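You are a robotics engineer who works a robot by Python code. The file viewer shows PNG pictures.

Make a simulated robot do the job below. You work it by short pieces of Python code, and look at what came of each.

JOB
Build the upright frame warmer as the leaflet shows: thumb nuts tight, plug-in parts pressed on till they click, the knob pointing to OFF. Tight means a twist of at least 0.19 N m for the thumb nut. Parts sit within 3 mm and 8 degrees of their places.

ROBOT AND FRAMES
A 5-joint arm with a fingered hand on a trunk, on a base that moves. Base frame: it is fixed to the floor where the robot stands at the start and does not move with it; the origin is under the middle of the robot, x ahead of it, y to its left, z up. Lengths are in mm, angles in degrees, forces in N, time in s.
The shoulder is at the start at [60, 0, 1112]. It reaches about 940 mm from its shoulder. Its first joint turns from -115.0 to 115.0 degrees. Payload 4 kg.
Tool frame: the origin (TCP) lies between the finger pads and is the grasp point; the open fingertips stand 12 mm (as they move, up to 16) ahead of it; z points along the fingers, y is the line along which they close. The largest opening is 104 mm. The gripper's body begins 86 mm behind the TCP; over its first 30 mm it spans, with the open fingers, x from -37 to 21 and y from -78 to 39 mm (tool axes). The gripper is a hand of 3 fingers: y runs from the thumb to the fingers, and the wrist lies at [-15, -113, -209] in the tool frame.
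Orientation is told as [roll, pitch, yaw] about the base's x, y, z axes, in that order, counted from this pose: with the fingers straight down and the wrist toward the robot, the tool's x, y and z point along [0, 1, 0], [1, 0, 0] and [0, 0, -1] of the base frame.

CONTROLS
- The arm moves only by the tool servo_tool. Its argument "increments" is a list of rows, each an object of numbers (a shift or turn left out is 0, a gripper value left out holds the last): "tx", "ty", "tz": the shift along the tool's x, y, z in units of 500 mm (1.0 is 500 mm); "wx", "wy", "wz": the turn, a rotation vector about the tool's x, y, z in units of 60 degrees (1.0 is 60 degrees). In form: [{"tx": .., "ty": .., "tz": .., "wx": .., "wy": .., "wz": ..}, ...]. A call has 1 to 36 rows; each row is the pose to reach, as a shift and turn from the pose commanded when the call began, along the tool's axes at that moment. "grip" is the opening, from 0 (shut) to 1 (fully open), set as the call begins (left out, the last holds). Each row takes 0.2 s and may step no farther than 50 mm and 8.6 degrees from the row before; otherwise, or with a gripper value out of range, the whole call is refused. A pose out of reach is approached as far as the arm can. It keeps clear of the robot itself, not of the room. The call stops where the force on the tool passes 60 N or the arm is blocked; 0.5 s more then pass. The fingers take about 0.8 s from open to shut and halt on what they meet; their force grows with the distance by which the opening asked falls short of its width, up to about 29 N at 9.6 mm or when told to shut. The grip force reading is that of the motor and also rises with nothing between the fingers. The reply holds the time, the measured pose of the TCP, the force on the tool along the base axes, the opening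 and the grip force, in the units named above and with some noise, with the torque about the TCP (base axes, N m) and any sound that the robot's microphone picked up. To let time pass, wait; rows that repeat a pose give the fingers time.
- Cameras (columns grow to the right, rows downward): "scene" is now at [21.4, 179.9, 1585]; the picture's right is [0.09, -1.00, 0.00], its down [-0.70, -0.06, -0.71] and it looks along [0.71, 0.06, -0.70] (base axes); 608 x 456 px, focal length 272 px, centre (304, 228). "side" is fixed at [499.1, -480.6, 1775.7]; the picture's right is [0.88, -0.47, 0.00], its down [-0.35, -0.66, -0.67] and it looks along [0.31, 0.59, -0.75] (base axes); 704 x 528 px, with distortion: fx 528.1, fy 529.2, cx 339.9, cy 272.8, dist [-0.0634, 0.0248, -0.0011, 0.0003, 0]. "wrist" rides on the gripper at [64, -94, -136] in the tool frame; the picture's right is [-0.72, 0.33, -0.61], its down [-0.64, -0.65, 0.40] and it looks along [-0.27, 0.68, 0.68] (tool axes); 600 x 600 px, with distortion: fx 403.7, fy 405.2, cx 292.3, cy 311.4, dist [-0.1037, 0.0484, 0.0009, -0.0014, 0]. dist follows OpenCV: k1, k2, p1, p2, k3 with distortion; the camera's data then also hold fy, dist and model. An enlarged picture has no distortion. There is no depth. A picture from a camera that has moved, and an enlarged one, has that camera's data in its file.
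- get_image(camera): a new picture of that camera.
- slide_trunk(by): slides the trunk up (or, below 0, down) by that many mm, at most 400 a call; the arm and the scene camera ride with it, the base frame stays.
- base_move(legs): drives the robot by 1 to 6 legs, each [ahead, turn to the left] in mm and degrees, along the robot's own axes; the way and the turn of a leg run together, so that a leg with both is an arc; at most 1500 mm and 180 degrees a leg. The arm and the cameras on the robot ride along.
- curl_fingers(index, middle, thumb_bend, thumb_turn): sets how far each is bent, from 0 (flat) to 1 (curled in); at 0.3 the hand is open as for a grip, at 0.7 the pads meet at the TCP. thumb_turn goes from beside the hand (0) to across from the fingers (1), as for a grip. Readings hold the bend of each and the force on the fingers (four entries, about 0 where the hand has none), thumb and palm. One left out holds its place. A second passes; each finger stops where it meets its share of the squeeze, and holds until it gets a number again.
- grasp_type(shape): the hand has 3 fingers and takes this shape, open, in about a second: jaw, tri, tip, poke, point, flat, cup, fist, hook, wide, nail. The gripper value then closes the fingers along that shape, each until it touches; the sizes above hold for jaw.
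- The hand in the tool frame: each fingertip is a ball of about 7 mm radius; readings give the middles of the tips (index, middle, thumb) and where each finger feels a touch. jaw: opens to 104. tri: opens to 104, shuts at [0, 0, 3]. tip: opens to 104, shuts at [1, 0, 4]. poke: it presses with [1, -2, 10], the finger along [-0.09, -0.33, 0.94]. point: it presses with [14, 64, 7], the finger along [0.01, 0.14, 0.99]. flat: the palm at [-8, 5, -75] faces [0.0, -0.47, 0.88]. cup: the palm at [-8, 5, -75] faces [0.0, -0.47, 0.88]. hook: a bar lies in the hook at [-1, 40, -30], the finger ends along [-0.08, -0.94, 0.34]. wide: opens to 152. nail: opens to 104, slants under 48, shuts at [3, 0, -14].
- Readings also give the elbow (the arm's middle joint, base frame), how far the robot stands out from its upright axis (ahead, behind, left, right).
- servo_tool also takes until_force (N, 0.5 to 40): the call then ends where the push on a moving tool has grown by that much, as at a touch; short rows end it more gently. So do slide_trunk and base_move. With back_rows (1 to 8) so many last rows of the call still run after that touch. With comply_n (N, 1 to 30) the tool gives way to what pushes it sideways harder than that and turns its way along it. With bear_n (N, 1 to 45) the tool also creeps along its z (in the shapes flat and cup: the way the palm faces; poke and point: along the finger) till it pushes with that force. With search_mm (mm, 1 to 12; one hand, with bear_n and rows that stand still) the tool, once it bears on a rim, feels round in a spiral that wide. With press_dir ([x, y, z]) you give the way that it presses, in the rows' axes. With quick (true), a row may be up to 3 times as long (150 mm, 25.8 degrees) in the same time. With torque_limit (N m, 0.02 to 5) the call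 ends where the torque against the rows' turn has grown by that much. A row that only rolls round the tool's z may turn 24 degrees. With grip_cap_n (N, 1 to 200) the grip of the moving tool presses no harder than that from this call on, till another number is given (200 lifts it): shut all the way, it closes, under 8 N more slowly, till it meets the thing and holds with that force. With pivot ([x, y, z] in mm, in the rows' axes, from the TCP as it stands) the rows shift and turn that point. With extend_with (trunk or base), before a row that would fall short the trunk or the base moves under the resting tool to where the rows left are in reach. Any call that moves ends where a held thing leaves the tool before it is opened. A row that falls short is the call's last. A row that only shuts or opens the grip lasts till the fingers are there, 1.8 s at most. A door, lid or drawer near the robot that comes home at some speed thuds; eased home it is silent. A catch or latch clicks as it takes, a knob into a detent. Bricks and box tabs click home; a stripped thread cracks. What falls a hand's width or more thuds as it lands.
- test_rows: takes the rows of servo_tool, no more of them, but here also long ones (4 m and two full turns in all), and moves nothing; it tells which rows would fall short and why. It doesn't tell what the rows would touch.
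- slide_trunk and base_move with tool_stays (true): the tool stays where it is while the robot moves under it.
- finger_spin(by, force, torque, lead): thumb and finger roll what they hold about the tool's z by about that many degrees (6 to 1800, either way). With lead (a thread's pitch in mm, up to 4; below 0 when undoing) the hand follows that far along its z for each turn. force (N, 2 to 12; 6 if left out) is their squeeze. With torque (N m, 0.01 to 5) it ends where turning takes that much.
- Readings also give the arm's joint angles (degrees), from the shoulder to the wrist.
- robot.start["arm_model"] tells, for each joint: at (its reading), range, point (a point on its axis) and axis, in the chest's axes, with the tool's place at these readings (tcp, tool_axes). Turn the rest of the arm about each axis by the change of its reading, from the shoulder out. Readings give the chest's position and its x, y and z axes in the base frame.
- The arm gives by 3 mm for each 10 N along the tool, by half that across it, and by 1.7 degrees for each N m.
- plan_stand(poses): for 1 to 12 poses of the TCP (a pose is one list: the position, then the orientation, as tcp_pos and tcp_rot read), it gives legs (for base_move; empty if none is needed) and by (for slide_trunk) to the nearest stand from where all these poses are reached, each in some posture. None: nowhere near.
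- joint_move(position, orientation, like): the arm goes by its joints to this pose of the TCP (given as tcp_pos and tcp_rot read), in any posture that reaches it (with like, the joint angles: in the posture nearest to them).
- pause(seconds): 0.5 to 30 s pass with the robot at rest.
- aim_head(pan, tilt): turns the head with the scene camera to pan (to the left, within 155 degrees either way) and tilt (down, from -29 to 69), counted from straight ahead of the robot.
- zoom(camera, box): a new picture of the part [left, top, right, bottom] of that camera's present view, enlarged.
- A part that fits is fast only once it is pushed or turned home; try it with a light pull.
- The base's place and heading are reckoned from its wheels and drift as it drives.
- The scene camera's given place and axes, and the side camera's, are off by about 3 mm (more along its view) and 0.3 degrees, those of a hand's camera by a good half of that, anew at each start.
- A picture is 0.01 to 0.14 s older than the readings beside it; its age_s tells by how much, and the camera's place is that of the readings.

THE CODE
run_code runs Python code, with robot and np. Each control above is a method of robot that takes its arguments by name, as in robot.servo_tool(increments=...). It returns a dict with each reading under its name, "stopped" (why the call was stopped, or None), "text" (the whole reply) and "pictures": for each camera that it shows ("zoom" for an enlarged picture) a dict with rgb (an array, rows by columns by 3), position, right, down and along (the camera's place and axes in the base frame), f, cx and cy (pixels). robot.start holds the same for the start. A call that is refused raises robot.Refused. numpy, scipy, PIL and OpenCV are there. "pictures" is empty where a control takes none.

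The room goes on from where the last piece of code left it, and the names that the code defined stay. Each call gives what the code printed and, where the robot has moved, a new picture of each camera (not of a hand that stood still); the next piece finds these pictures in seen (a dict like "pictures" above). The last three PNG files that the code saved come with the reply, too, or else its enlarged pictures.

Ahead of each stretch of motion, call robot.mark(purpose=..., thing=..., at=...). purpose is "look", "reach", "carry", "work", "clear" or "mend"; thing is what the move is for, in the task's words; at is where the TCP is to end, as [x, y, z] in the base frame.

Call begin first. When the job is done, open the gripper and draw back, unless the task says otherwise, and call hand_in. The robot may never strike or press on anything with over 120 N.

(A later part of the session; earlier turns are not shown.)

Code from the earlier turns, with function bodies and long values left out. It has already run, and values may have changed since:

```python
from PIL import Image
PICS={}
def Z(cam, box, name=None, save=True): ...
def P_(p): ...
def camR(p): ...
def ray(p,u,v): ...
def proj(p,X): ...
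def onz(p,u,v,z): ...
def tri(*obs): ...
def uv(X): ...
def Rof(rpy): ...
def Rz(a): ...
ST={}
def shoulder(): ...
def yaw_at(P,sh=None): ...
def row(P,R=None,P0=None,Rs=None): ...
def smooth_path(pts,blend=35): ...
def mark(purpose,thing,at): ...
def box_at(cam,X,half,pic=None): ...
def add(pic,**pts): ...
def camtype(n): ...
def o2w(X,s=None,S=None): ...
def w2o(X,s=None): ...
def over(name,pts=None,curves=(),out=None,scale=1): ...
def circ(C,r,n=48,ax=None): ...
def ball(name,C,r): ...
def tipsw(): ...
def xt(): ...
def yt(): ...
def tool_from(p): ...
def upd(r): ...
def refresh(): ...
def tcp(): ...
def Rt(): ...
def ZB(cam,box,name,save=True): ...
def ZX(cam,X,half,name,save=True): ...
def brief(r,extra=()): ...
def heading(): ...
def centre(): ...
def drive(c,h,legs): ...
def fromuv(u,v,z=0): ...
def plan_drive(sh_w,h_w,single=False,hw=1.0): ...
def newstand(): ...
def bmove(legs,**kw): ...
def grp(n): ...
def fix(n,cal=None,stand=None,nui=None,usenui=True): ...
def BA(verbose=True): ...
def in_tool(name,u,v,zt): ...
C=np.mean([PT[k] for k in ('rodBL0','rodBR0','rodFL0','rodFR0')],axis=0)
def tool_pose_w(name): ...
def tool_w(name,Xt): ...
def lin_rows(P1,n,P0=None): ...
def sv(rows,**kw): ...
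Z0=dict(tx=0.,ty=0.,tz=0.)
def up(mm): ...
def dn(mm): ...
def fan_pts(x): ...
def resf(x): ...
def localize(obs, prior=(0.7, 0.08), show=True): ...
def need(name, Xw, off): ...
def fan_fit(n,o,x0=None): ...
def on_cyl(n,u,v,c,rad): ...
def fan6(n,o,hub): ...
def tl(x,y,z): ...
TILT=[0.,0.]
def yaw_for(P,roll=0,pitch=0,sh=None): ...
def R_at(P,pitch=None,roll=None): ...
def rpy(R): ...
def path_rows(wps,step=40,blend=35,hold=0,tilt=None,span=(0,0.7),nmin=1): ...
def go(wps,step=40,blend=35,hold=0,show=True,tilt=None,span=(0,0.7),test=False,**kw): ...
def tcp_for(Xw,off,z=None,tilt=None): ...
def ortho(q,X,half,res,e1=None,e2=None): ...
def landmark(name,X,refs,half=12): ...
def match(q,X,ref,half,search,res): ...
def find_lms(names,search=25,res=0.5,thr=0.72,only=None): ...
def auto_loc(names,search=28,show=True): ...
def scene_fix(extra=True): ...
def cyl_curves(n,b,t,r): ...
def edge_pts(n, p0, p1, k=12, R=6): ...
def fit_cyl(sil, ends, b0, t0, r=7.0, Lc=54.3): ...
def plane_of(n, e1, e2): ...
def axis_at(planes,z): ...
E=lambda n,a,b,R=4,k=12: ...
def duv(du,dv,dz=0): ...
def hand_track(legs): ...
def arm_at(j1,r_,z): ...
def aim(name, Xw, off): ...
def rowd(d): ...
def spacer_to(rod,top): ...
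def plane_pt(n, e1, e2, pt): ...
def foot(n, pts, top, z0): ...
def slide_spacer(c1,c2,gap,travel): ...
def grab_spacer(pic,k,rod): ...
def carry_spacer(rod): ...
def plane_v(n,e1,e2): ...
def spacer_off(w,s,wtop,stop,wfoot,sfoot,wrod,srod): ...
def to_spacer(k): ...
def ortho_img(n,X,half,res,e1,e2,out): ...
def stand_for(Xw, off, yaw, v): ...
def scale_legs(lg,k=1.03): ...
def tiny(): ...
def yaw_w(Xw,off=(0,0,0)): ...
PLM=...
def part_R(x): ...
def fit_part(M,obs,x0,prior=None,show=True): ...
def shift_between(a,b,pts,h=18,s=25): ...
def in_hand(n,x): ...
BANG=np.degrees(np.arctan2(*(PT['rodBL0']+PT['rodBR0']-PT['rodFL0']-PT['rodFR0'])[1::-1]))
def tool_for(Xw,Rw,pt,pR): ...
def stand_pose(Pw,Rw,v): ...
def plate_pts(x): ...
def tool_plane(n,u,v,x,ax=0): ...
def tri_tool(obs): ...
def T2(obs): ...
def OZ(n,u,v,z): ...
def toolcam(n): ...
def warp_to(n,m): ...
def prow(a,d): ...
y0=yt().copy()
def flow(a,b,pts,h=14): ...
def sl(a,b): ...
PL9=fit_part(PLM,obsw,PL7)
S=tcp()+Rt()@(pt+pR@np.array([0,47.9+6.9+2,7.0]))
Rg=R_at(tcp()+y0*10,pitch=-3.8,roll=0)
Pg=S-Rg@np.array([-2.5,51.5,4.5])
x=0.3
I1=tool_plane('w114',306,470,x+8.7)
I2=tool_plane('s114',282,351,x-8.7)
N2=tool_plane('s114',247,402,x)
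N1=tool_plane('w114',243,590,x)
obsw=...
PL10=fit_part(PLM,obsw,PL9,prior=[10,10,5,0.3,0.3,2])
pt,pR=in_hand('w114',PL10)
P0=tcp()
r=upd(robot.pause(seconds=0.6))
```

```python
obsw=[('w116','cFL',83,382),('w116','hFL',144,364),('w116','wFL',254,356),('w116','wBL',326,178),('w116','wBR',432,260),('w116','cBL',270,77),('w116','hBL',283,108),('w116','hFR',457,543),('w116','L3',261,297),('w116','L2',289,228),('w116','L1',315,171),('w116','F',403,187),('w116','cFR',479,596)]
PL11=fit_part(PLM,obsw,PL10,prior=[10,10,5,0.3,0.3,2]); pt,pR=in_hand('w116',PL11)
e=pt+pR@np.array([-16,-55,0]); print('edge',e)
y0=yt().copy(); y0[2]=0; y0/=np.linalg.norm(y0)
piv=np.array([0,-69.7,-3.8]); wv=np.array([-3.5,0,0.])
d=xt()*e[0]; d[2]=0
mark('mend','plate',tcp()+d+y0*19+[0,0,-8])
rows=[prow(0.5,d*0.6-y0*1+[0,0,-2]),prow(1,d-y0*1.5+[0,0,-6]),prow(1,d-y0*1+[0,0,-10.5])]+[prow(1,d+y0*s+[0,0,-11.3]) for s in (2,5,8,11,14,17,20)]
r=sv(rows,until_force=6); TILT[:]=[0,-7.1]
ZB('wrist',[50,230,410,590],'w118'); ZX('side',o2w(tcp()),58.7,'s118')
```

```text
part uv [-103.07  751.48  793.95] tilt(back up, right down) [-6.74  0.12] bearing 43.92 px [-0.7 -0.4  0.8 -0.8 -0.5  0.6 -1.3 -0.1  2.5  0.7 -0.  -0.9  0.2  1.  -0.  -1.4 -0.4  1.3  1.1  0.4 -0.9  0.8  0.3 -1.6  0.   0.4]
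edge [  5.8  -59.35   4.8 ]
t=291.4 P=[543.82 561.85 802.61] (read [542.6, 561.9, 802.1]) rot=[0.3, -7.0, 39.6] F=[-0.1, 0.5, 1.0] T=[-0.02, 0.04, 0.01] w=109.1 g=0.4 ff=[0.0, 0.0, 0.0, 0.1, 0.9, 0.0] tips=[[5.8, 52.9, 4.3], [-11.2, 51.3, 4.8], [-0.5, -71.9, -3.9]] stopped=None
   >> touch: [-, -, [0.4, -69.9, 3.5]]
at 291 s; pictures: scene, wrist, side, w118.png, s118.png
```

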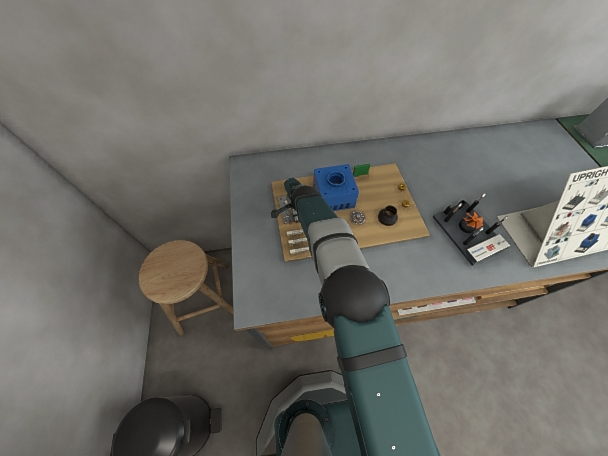

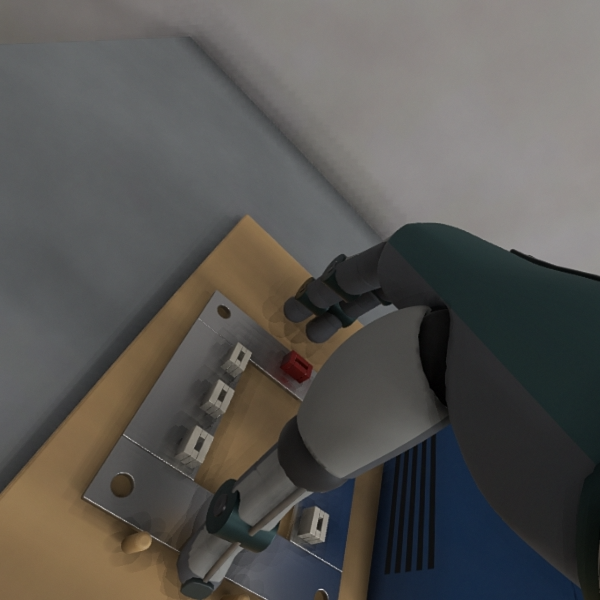

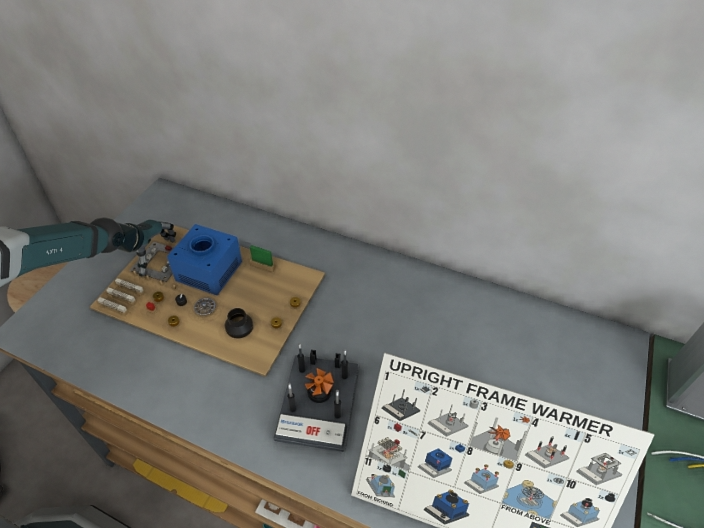

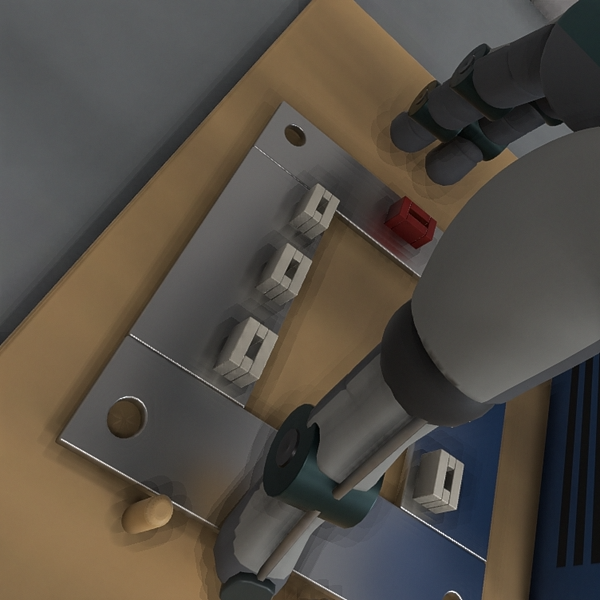

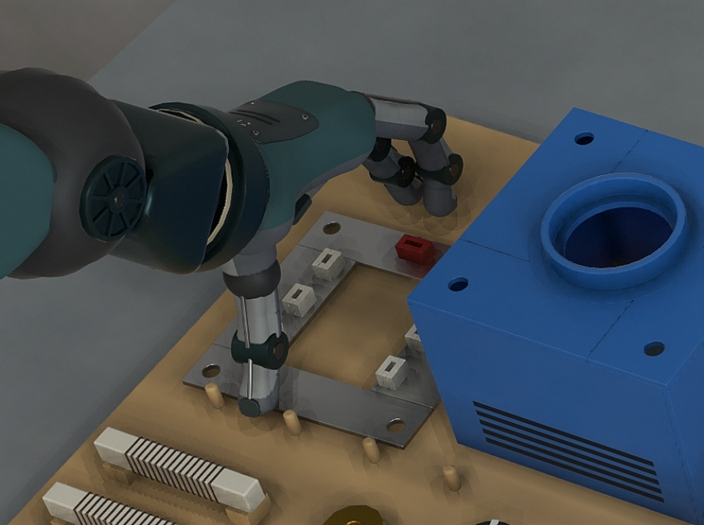

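```python
obsw=[('w118','cFL',59,439),('w118','hFL',127,416),('w118','wFL',245,407),('w118','wBL',336,211),('w118','cBL',283,101),('w118','hBL',295,135),('w118','L3',256,345),('w118','L2',293,268),('w118','L1',321,206),('w118','F',419,218),('w118','R3',449,478)]
x0=PL11.copy(); x0[3]=0; x0[2]=788
PL12=fit_part(PLM,obsw,x0,prior=[20,20,5,0.3,0.3,4]); R=part_R(PL12)
for u in (-135,-95,-55): print('peg in plate',((fromuv(u,700.2,786)-PL12[:3])@R).round(1))
Xs=PL12[:3]+R@np.array([-7,-43.5,0])
Pn=tcp_for(Xs,[2.3,-3.3,0],tilt=[0,0]); Pn[2]=782; print(uv(o2w(Pn)))
mark('reach','plate',Pn)
P0=tcp()
go([P0+[0,0,12],np.r_[(P0[:2]+Pn[:2])/2,826]],step=14,blend=6,tilt=[0,0])
r=upd(robot.grasp_type(shape='nail'))
go([Pn+[0,0,32],Pn+[0,0,20]],step=7,blend=8,hold=3,grip=0.28,grip_cap_n=25)
ZB('wrist',[70,270,400,600],'w119')
print(in_hand('w119',PL12)[0])
over('w119',plate_pts(PL12)+[fromuv(-152.4,659.3,806.5),fromuv(-114,659.3,806.5)],out='o1')
```

```text
part uv [-102.78  759.96  788.93] tilt(back up, right down) [-0.33 -0.14] bearing 41.43 px [-0.2 -1.1  0.7  0.6  0.5  0.4 -0.8 -1.5  0.7 -1.   0.5  0.3 -1.   1.6 -0.7  0.5  1.4 -0.4 -0.9  0.4 -0.1 -0.3]
peg in plate [-35.  -58.1  -3.2]
peg in plate [  4.9 -60.   -3.3]
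peg in plate [ 44.9 -61.9  -3.4]
[-105.48  719.53  782.  ]
t=292.6 P=[524.37 539.96 826.11] (read [524.7, 540.8, 825.9]) rot=[-0.1, -0.1, 39.8] F=[-0.7, -0.6, 1.0] T=[-0.02, 0.0, -0.03] w=108.1 g=0.0 ff=[0.0, 0.0, 0.0, 0.1, 0.0, 0.0] tips=[[5.8, 52.9, 4.3], [-11.2, 51.3, 4.8], [0.1, -69.8, -4.1]] stopped=None
   err [-0.96 -1.39  0.11]
t=296.3 P=[505.44 522.46 800.06] (read [506.2, 521.8, 800.4]) rot=[0.2, -0.1, 38.9] F=[0.7, 0.2, -0.5] T=[0.0, 0.01, 0.03] w=28.6 g=0.0 ff=[0.0, 0.1, 0.1, 0.0, 0.0, 0.0] tips=[[1.6, 22.0, -13.2], [-9.3, -4.0, -47.5], [3.3, -22.3, -15.3]] stopped=None
   >> mean force: [-0.05, -0.12, 0.08]
   err [-1.41  1.61 -1.94]
[-5.73 40.42 11.17]
at 296 s; pictures: scene, wrist, side, w119.png, o1.png
```

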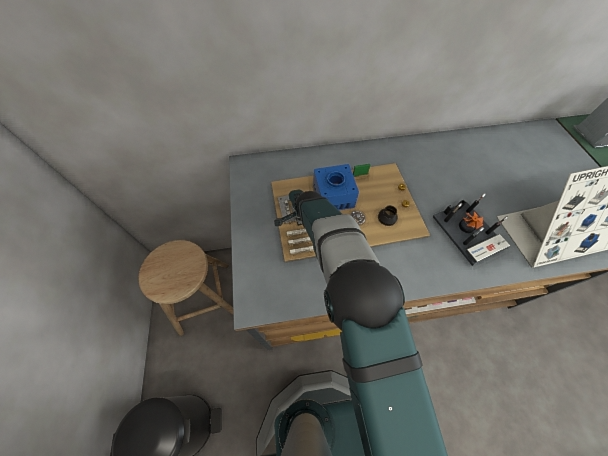

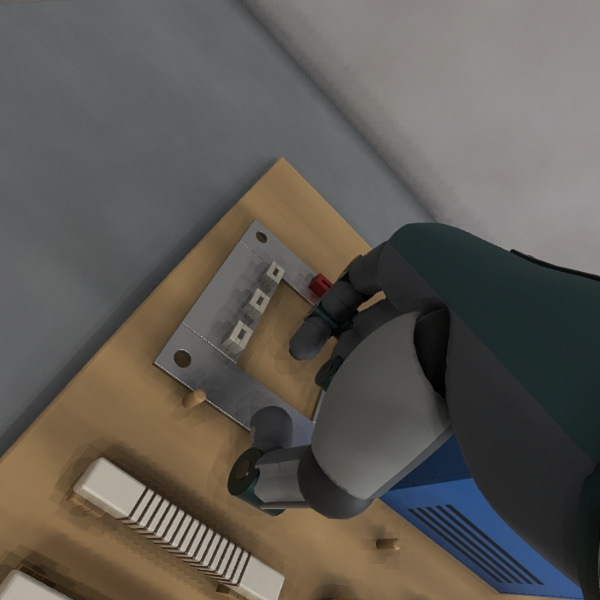

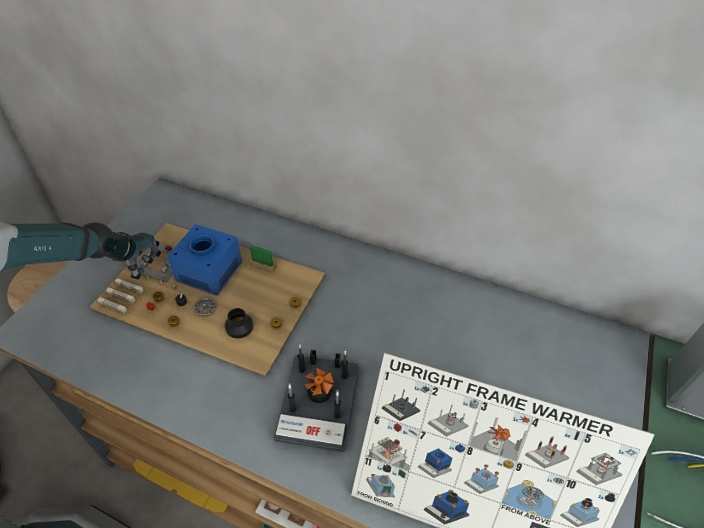

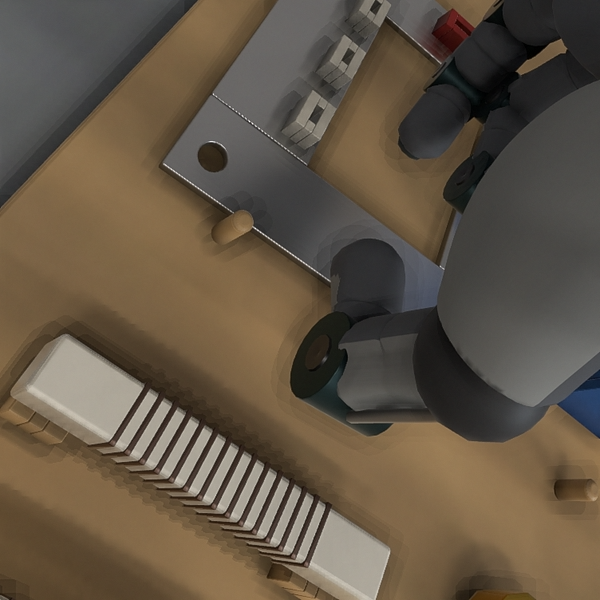

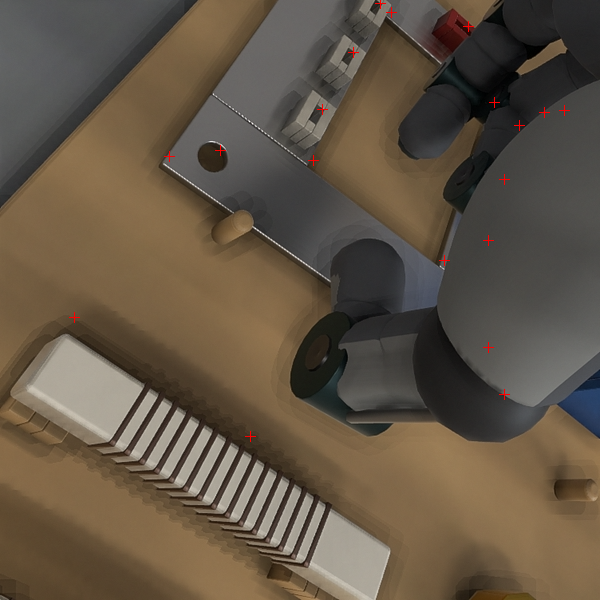

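```python
obsw=[('w119','cFL',161,163),('w119','hFL',212,157),('w119','wFL',305,165),('w119','L3',313,116),('w119','L2',345,60),('w119','L1',372,12),('w119','wBL',385,19),('w119','wFR',440,268)]
x=fit_part(PLM,obsw,PL12,prior=[10,10,10,0.3,0.3,1]); pt,pR=in_hand('w119',x); print(pt)
e=pt+pR@np.array([-8,-55,0]); print('front edge in tool',e)
d=xt()*(e[0]-2.3)+yt()*(e[1]+14.5); d[2]=0; print(d)
assert np.linalg.norm(d)<5
r=sv([rowd(d*0.7+[0,0,-3]),rowd(d+[0,0,-7])]+[rowd(d+[0,0,-z]) for z in (11,14,16.5,19,21,23)],until_force=2.5)
assert tcp()[2]<783.5 and r['tcp_pos'][2]<784
r=sv([Z0]*7,grip=0,grip_cap_n=25,bear_n=3)
ZB('wrist',[100,240,400,540],'w120')
```

```text
part uv [-102.62  758.55  786.  ] tilt(back up, right down) [-0.6  -0.46] bearing 41.07 px [-0.6  0.2 -0.3  0.2  0.5  2.1  1.1  0.1  0.9 -0.6  1.1 -1.1 -0.6  0.4 -3.4 -1.2]
[-5.87 39.01 14.09]
front edge in tool [  1.04 -16.14  13.52]
[-0.48 -2.01  0.  ]
t=298.6 P=[506.52 520.96 781.2 ] (read [506.5, 521.3, 782.5]) rot=[0.1, -0.2, 38.9] F=[-0.3, -0.3, 1.3] T=[0.02, 0.01, -0.02] w=29.3 g=0.0 ff=[1.0, 0.0, 0.0, 0.0, 0.1, 0.1] tips=[[2.2, 22.2, -14.2], [-9.3, -4.0, -47.5], [3.3, -22.3, -15.3]] stopped=stopped in row 8: the force on the tool changed by as much as was asked; the commanded pose now lies on the row's line, as far along as the tool got
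   >> touch: [[5.9, 17.9, -7.1], -, -]
   >> stopped in row 8: the force on the tool changed by as much as was asked; the commanded pose now lies on the row's line, as far along as the tool got
t=301.1 P=[504.34 519.79 782.25] (read [505.7, 520.1, 781.8]) rot=[0.1, -0.1, 38.9] F=[1.1, -1.9, 4.0] T=[-0.01, 0.02, -0.07] w=16.8 g=18.0 ff=[14.1, 0.0, 0.1, 0.0, 14.9, 0.0] tips=[[3.9, 15.0, -13.2], [-9.5, -3.1, -56.0], [2.9, -18.0, -14.0]] stopped=None
   >> mean force: [-0.27, -0.84, 3.4]
   >> touch: [[0.0, 9.8, -8.3], -, [1.2, -13.4, -7.5]]
at 301 s; pictures: scene, wrist, side, w120.png
```

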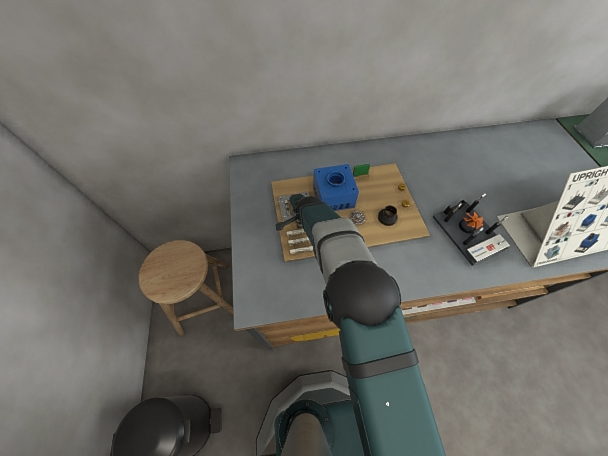

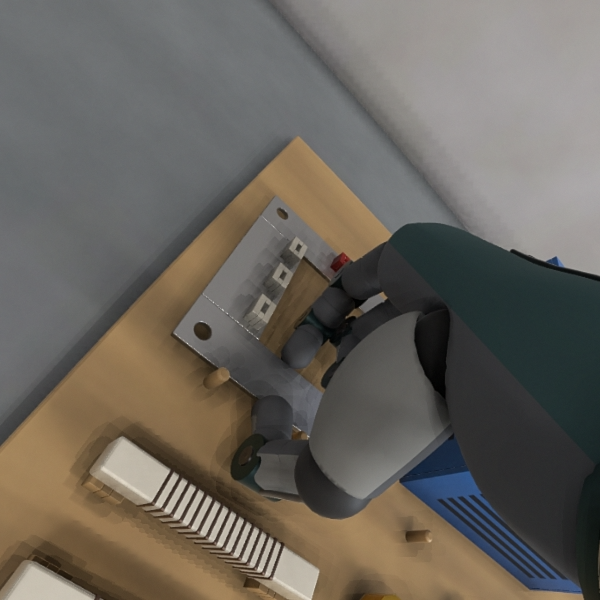

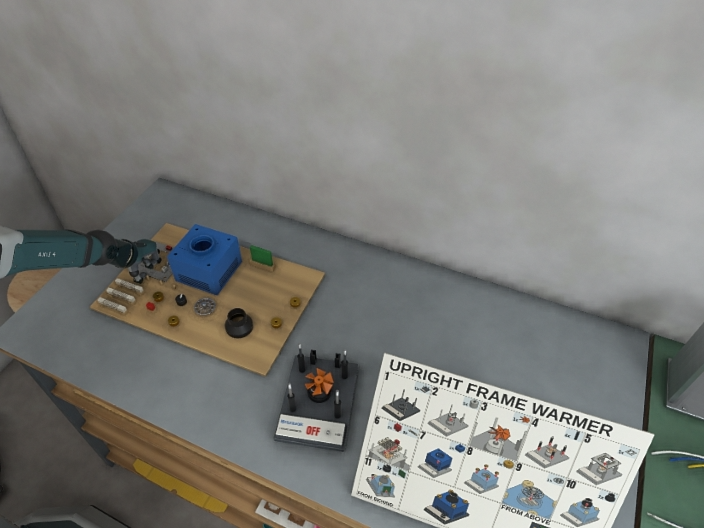

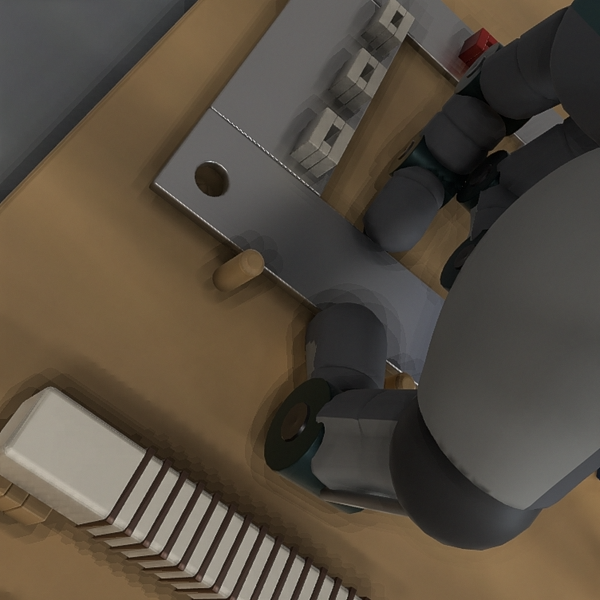

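```python
r=sv([Z0]*4,grip=0,grip_cap_n=200)
ZB('wrist',[100,240,400,540],'w121')
```

```text
t=302.4 P=[505.17 519.93 782.28] (read [504.8, 520.3, 782.1]) rot=[0.2, -0.1, 38.9] F=[0.2, 0.5, 5.3] T=[-0.05, 0.05, 0.04] w=15.4 g=28.8 ff=[27.6, 0.0, 0.0, 0.0, 28.5, 0.1] tips=[[3.9, 15.0, -13.2], [-9.2, -2.6, -56.7], [1.0, -18.6, -14.2]] stopped=None
   >> mean force: [0.45, 0.11, 3.77]
   >> touch: [[0.3, 11.3, -7.5], -, [-3.1, -12.0, -6.9]]
at 302 s; pictures: scene, wrist, side, w121.png
```

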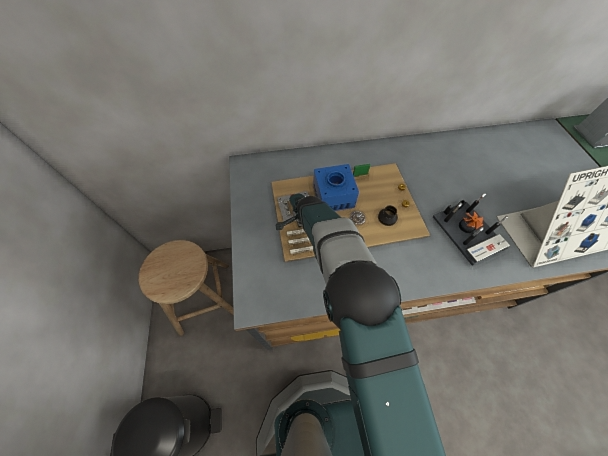

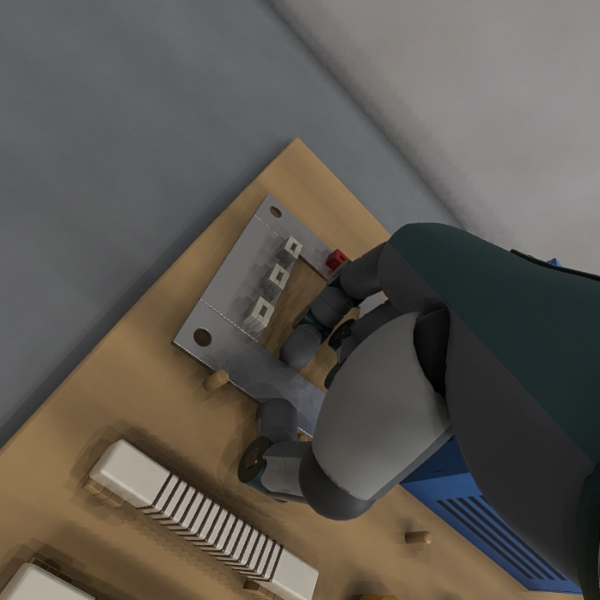

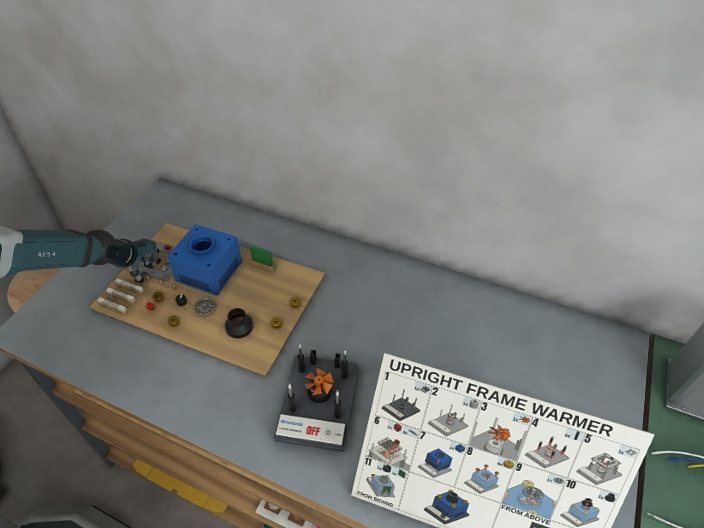

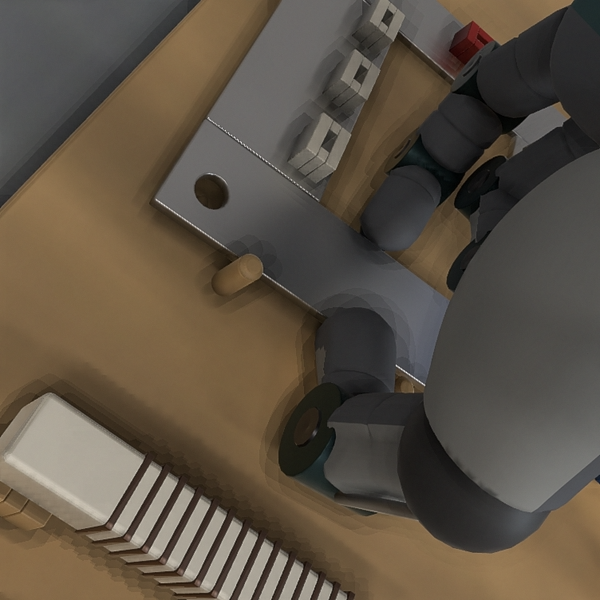

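```python
y0=yt().copy(); y0[2]=0
mark('carry','plate',tcp()+[0,0,130])
r=sv([rowd(y0*a+[0,0,z]) for a,z in ((0.5,1.5),(1.2,3.5),(2,6),(2.5,9),(3,12),(3,15),(3,17.5),(3,19),(3,19),(3,19))])
ZB('wrist',[100,240,400,540],'w122'); ZX('side',o2w(tcp())+y0*30,58.7,'s122')
```

```text
t=304.8 P=[507.1  522.23 799.35] (read [508.3, 523.4, 799.9]) rot=[0.1, 0.0, 38.9] F=[0.7, 0.1, -1.4] T=[-0.03, 0.06, 0.0] w=14.8 g=28.9 ff=[25.0, 0.0, 0.0, 0.0, 24.2, 0.0] tips=[[3.1, 14.0, -13.5], [-8.4, -1.6, -58.4], [3.7, -18.1, -14.5]] stopped=None
   >> mean force: [0.04, -0.13, -1.36]
   >> touch: [[-0.3, 9.9, -7.2], -, [-0.1, -12.8, -6.3]]
at 305 s; pictures: scene, wrist, side, w122.png, s122.png
```

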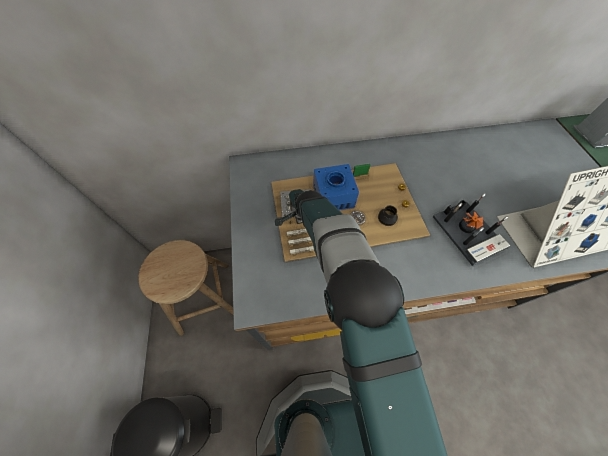

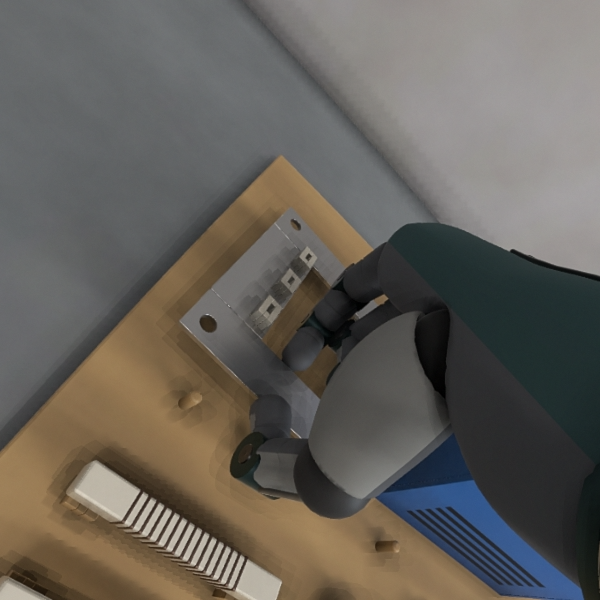

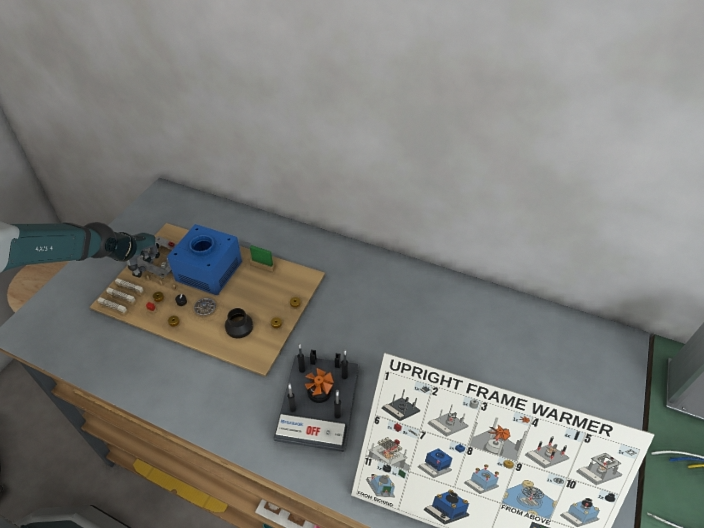

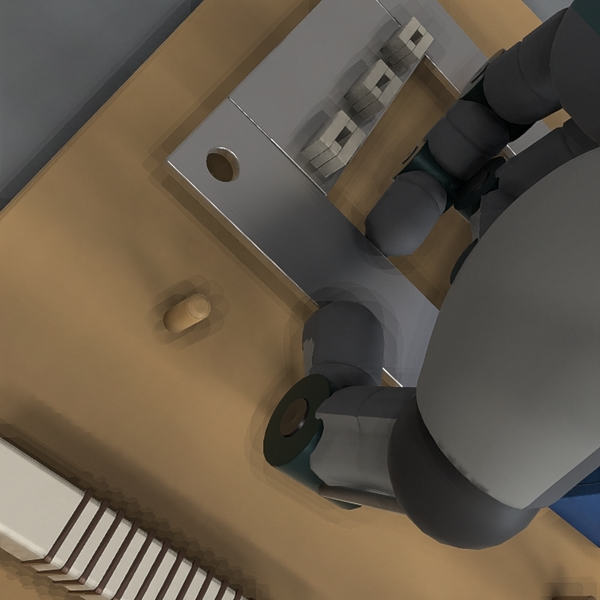

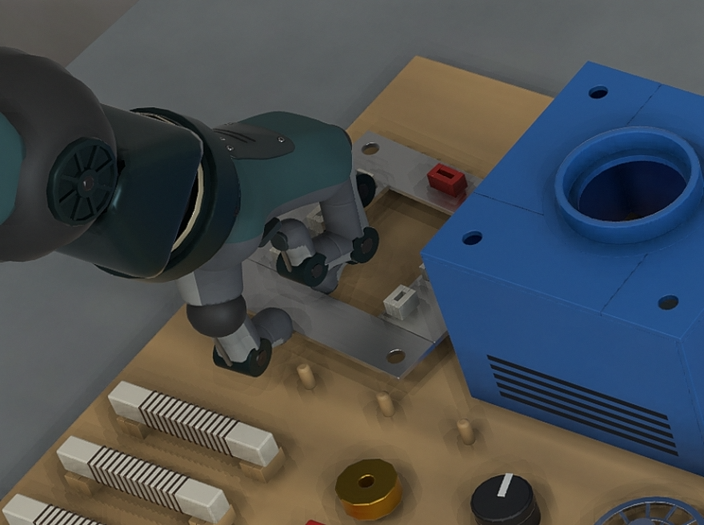

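```python
obsw=[('w122','cFL',167,160),('w122','hFL',223,164),('w122','wFL',327,195),('w122','L3',343,135),('w122','L2',383,81),('w122','L1',416,37),('w122','wBL',426,53)]
obss=[('s122','hFR',396,356),('s122','cFR',400,377),('s122','hBL',370,148),('s122','cBL',368,131),('s122','F',448,174),('s122','R3',400,296),('s122','wBL',392,188)]
x0=PL12.copy(); x0[2]=800; x0[3]=-4
xa=fit_part(PLM,obsw,x0); xb=fit_part(PLM,obsw+obss,x0); print(in_hand('w122',xa),in_hand('w122',xb))
r=upd(robot.pause(seconds=2.0)); brief(r)
ZB('wrist',[100,240,400,540],'w123',False)
PTS122=[(223,164),(343,135),(383,81),(416,37),(180,160)]
print(flow('w122','w123',PTS122).round(2))
```

```text
part uv [-98.65 763.4  803.4 ] tilt(back up, right down) [-0.92  0.23] bearing 34.32 px [-0.9 -0.3  0.8 -0.   0.5 -0.7  0.1  0.7 -0.4  1.  -0.1 -0.2  0.1 -0.4]
part uv [-99.15 761.68 803.96] tilt(back up, right down) [-1.76  1.69] bearing 34.36 px [-1.3 -1.4  0.6 -0.3  0.1  0.7  0.8  1.5 -0.2  1.6 -0.4  0.5 -1.5  0.6  0.8 -0.7 -0.5  0.   1.3 -0.2  1.  -2.2 -1.3  0.   1.  -0.9 -2.7 -4. ]
(array([-8.64, 42.64, -4.11]), array([[-1.  , -0.1 , -0.  ],
       [-0.1 ,  1.  ,  0.01],
       [ 0.  ,  0.01, -1.  ]])) (array([-8.11, 40.93, -4.68]), array([[-0.99, -0.1 , -0.03],
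       [-0.1 ,  0.99,  0.03],
       [ 0.03,  0.03, -1.  ]]))
t=306.8 P=[507.1  522.13 799.25] (read [508.3, 523.3, 799.8]) rot=[0.1, 0.0, 38.9] F=[0.1, -1.1, -0.7] T=[-0.02, 0.03, 0.01] w=14.8 g=28.9 ff=[25.3, 0.1, 0.0, 0.1, 24.4, 0.0] tips=[[3.1, 14.0, -13.5], [-8.4, -1.6, -58.4], [1.7, -18.4, -13.6]] stopped=None
   >> mean force: [-0.12, -0.04, -1.69]
   >> touch: [[-1.3, 9.4, -6.9], -, [-0.6, -13.2, -6.4]]
[[-0.97  2.98  0.99]
 [-1.75  0.88  0.97]
 [-2.73 -0.25  0.96]
 [-3.58 -1.08  0.95]
 [-0.94  3.89  0.96]]
at 307 s; pictures: scene, wrist, side, 757_zoom.png
```

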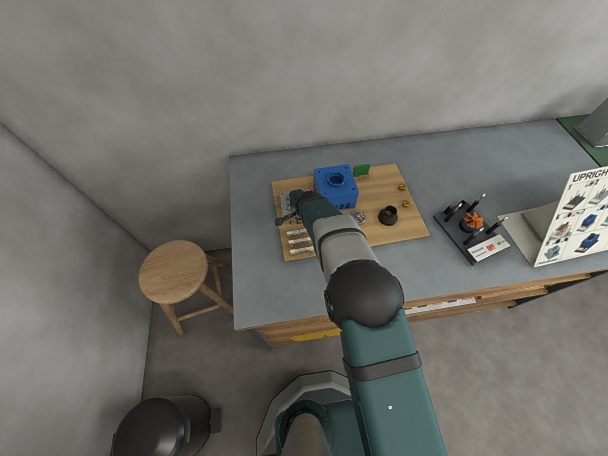

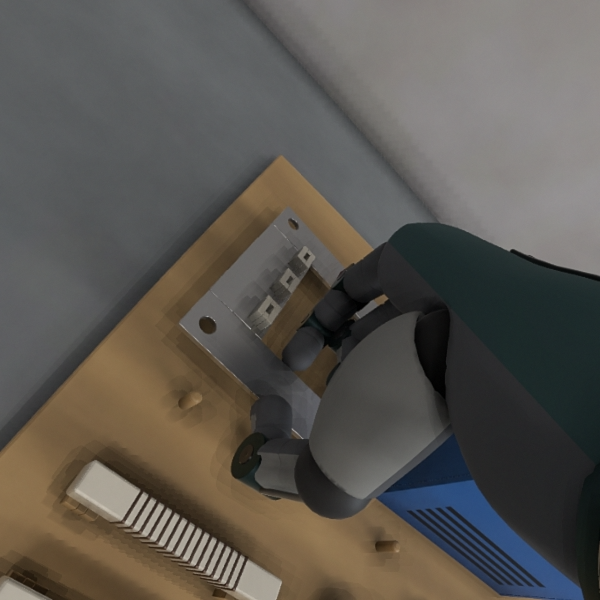

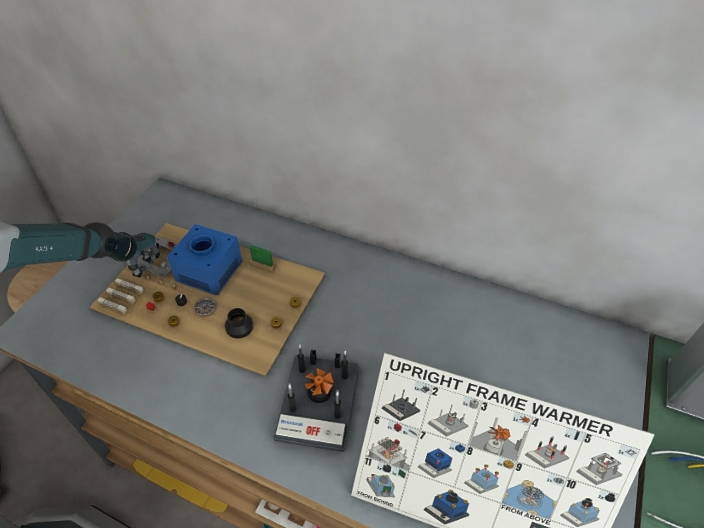

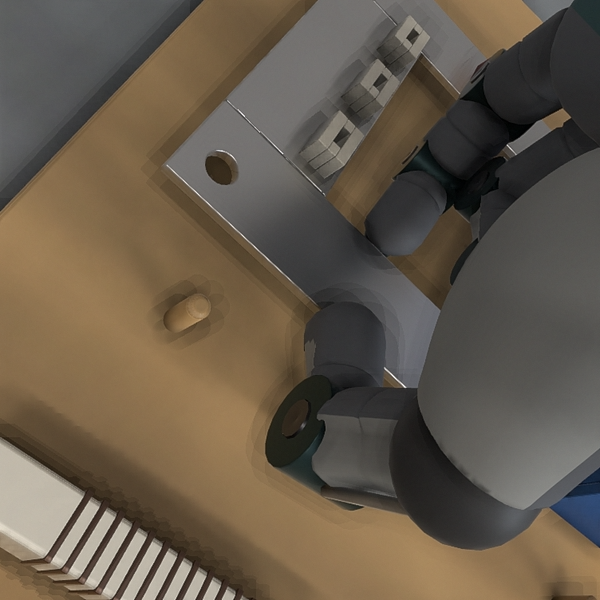

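```python
REF=[('hFL',223,164),('L3',343,135),('L2',383,81),('L1',416,37),('wFL',327,195),('cFL',167,160)]
def track_plate(n,prev,pts,x0,h=13):
    f=flow(prev,n,[(u,v) for k,u,v in pts],h)
    new=[(k,u+a,v+b) for (k,u,v),(a,b,c) in zip(pts,f)]
    x=fit_part(PLM,[(n,k,u,v) for (k,u,v),q in zip(new,f) if q[2]>0.6],x0,prior=[20,20,20,3,3,10],show=False)
    pt,pR=in_hand(n,x); print(n,'t',PICS[n]['st']['time'],'in hand',pt.round(1),'yaw',np.degrees(np.arctan2(pR[0,1],pR[1,1])).round(2),'tilt',x[3:5].round(1),'q',f[:,2].min().round(2),'thumb',PICS[n]['st']['fingertips'][2],PICS[n]['st']['finger forces'][0])
    return new,x
pts,x=track_plate('w123','w122',REF,xa); prev='w123'
for i in range(3):
    r=upd(robot.pause(seconds=1.5)); n='w123_%d'%i; ZB('wrist',[100,240,400,540],n,False); pts,x=track_plate(n,prev,pts,x); prev=n
tiny()
```

```text
w123 t 306.8 in hand [-8.1 43.1 -3.6] yaw -4.56 tilt [-0.9  0.5] q 0.9 thumb [1.7, -18.4, -13.6] 25.3
w123_0 t 308.3 in hand [-8.1 43.1 -3.6] yaw -4.55 tilt [-0.9  0.5] q 1.0 thumb [1.7, -18.4, -13.6] 25.2
w123_1 t 309.8 in hand [-7.  43.1 -3. ] yaw -2.72 tilt [-1.5  0.8] q 0.87 thumb [2.3, -18.0, -13.8] 26.4
w123_2 t 311.3 in hand [-7.  43.  -3.1] yaw -2.69 tilt [-1.5  0.8] q 0.99 thumb [2.3, -18.0, -13.8] 26.3
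at 311 s; pictures: scene, wrist, side, t.png
```

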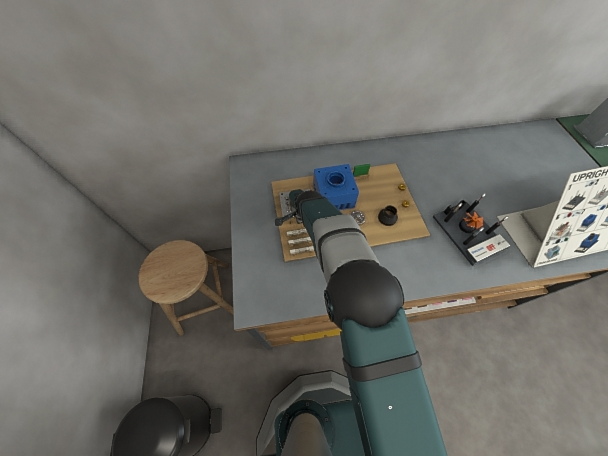

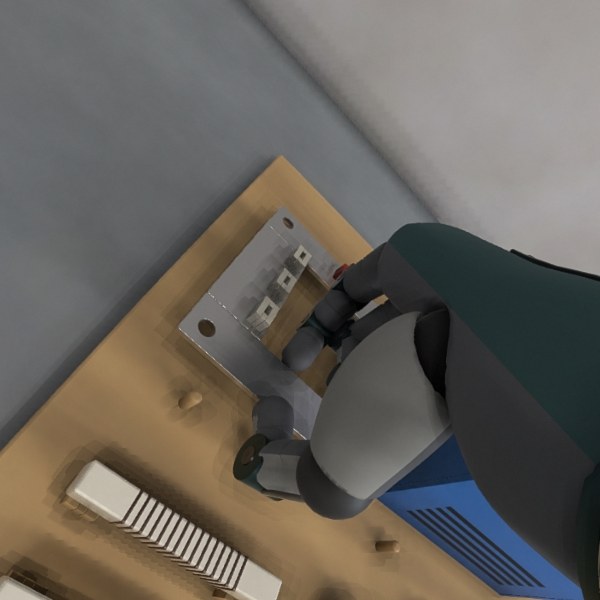

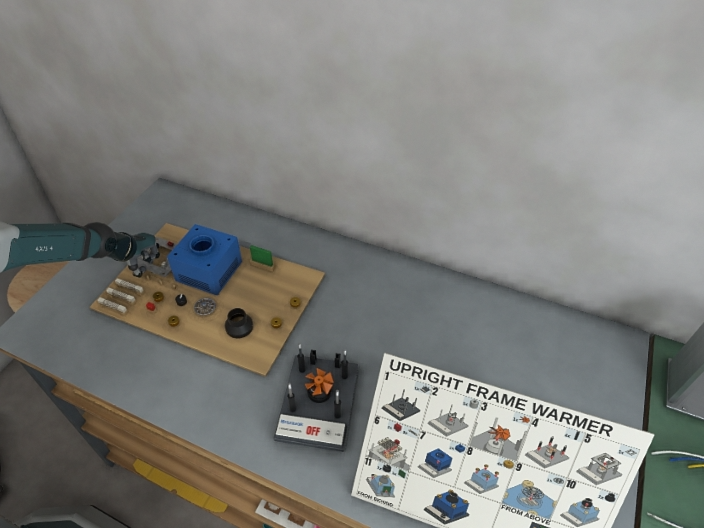

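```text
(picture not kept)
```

```python
r=sv([rowd([0,0,14])]*3)
n='w124'; ZB('wrist',[100,240,400,540],n); pts,x=track_plate(n,prev,pts,x+np.r_[0,0,14,0,0,0]); prev=n
ZB('wrist',[260,320,340,400],'w125')
```

```text
t=312.0 P=[508.91 522.28 813.39] (read [508.4, 522.8, 813.8]) rot=[0.1, 0.0, 38.9] F=[-0.4, 0.3, -2.5] T=[-0.06, 0.06, -0.02] w=14.7 g=29.7 ff=[26.1, 0.1, 0.0, 0.1, 25.5, 0.0] tips=[[3.1, 14.0, -13.5], [-8.4, -1.6, -58.4], [2.3, -18.0, -13.8]] stopped=None
   >> mean force: [-0.14, -0.26, -1.19]
   >> touch: [[-1.0, 10.7, -7.5], -, [-1.2, -13.1, -5.7]]
w124 t 312.0 in hand [-6.9 43.5 -2.5] yaw -2.32 tilt [-1.5  1.2] q 0.71 thumb [2.3, -18.0, -13.8] 26.1
at 312 s; pictures: scene, wrist, side, w124.png, w125.png
```

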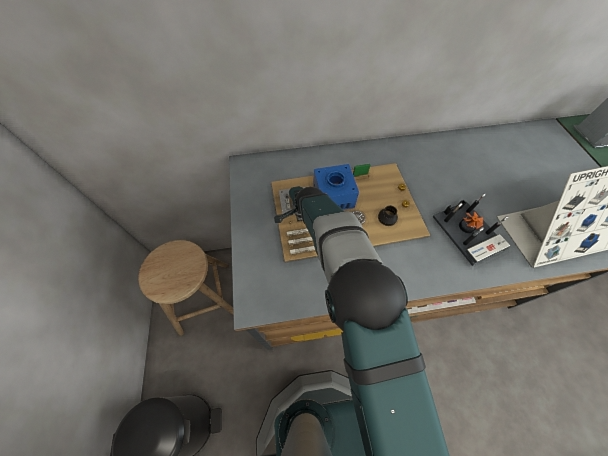

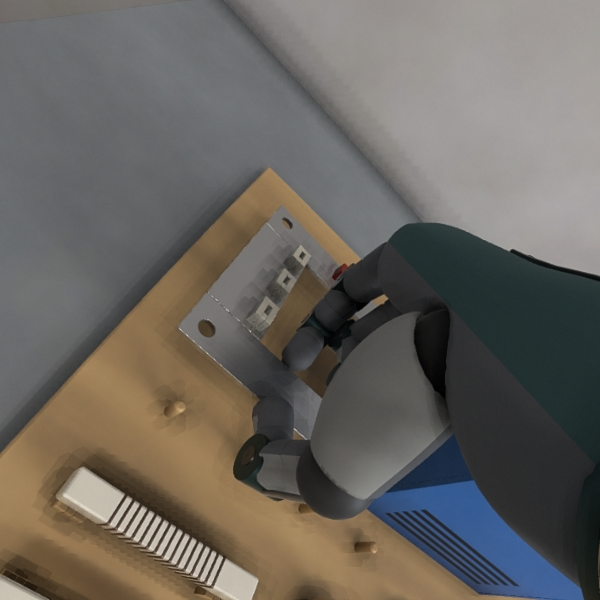

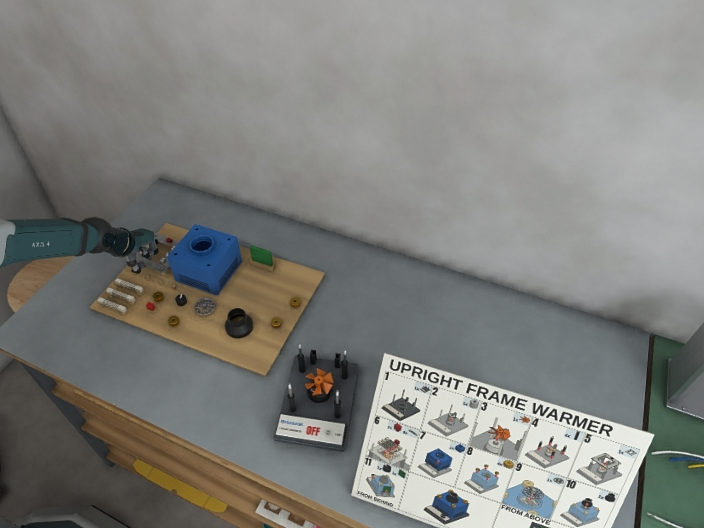

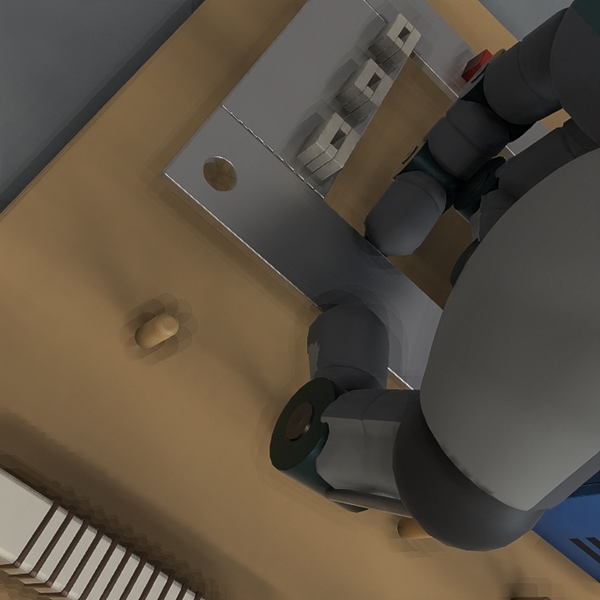

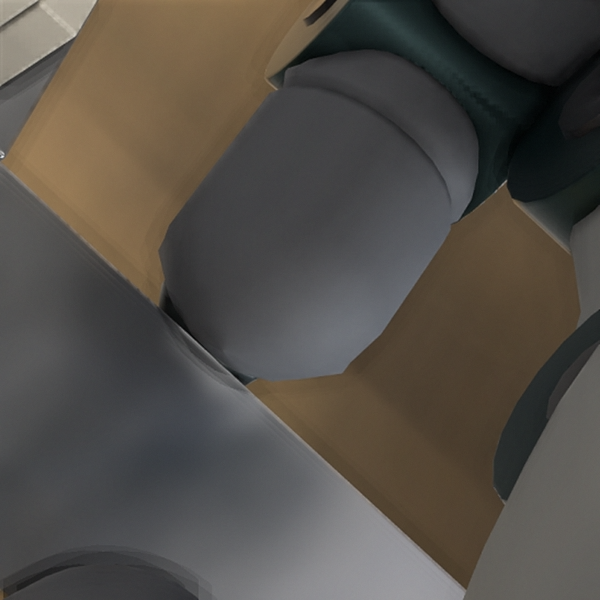

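```python
print(flow('w123_2','w124',[(340,134),(373,77),(404,33)]).round(2))
PH_t,PH_R=in_hand('w124',x)
Rw=part_R(np.r_[0,0,0,1.0,0,BANG]); Pw,Rtw=tool_for(np.r_[C[:2],915],Rw,PH_t,PH_R); s=stand_pose(Pw,Rtw,5); print('shoulder',uv(s),'tool',rpy(Rtw),'r',np.linalg.norm((Pw-s)[:2]),'az',np.degrees(np.arctan2(*(Pw-s)[1::-1])))
legs=plan_drive(s,-44.5); legs=scale_legs(legs)
Pm=arm_at(100,553,918); print(uv(o2w(Pm)))
mark('carry','plate',w2o(Pw))
P0=tcp()
go([P0*0.93+Pm*0.07+[0,0,45],P0*0.6+Pm*0.4+[0,0,55],Pm],step=9,blend=40,hold=1)
n='w126'; ZB('wrist',[100,240,400,540],n); pts,x=track_plate(n,prev,pts,np.r_[o2w(tcp()+Rt()@PH_t),-1.5,1,rpy(Rt())[2]-1.5]); prev=n
print(hand_track(legs))
```

```text
[[-0.15  0.02  0.99]
 [-0.75  0.14  0.97]
 [-1.02 -0.1   0.99]]
shoulder [588.7   5.    0. ] tool [-1.12 -2.42 54.78] r 547.4044119566222 az 54.83622074770093
legs [[330.9, 1.4], [330.9, 7.86]] end heading -45.4 centre uv [529.16  -2.09] max v -2.1
[-159.37  534.97  918.  ]
t=318.2 P=[325.37 450.16 917.88] (read [324.9, 449.3, 917.9]) rot=[0.1, 0.0, 45.4] F=[0.0, -0.4, -2.2] T=[-0.04, 0.01, -0.02] w=14.6 g=29.3 ff=[24.7, 0.1, 0.0, 0.0, 25.4, 0.0] tips=[[3.1, 14.0, -13.5], [-8.4, -1.6, -58.4], [2.3, -18.0, -13.8]] stopped=None
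   >> touch: [[-1.7, 10.1, -7.9], -, [-2.2, -12.6, -5.8]]
   err [-2.62 -0.14 -0.12]
w126 t 318.2 in hand [-5.4 43.5 -2.4] yaw 0.3 tilt [-1.  2.] q 0.7 thumb [2.3, -18.0, -13.8] 24.7
[[-79. 529.]
 [  3. 526.]
 [ 85. 524.]
 [167. 521.]
 [233. 520.]
 [300. 520.]
 [367. 523.]
 [433. 528.]]
at 318 s; pictures: scene, wrist, side, w126.png
```

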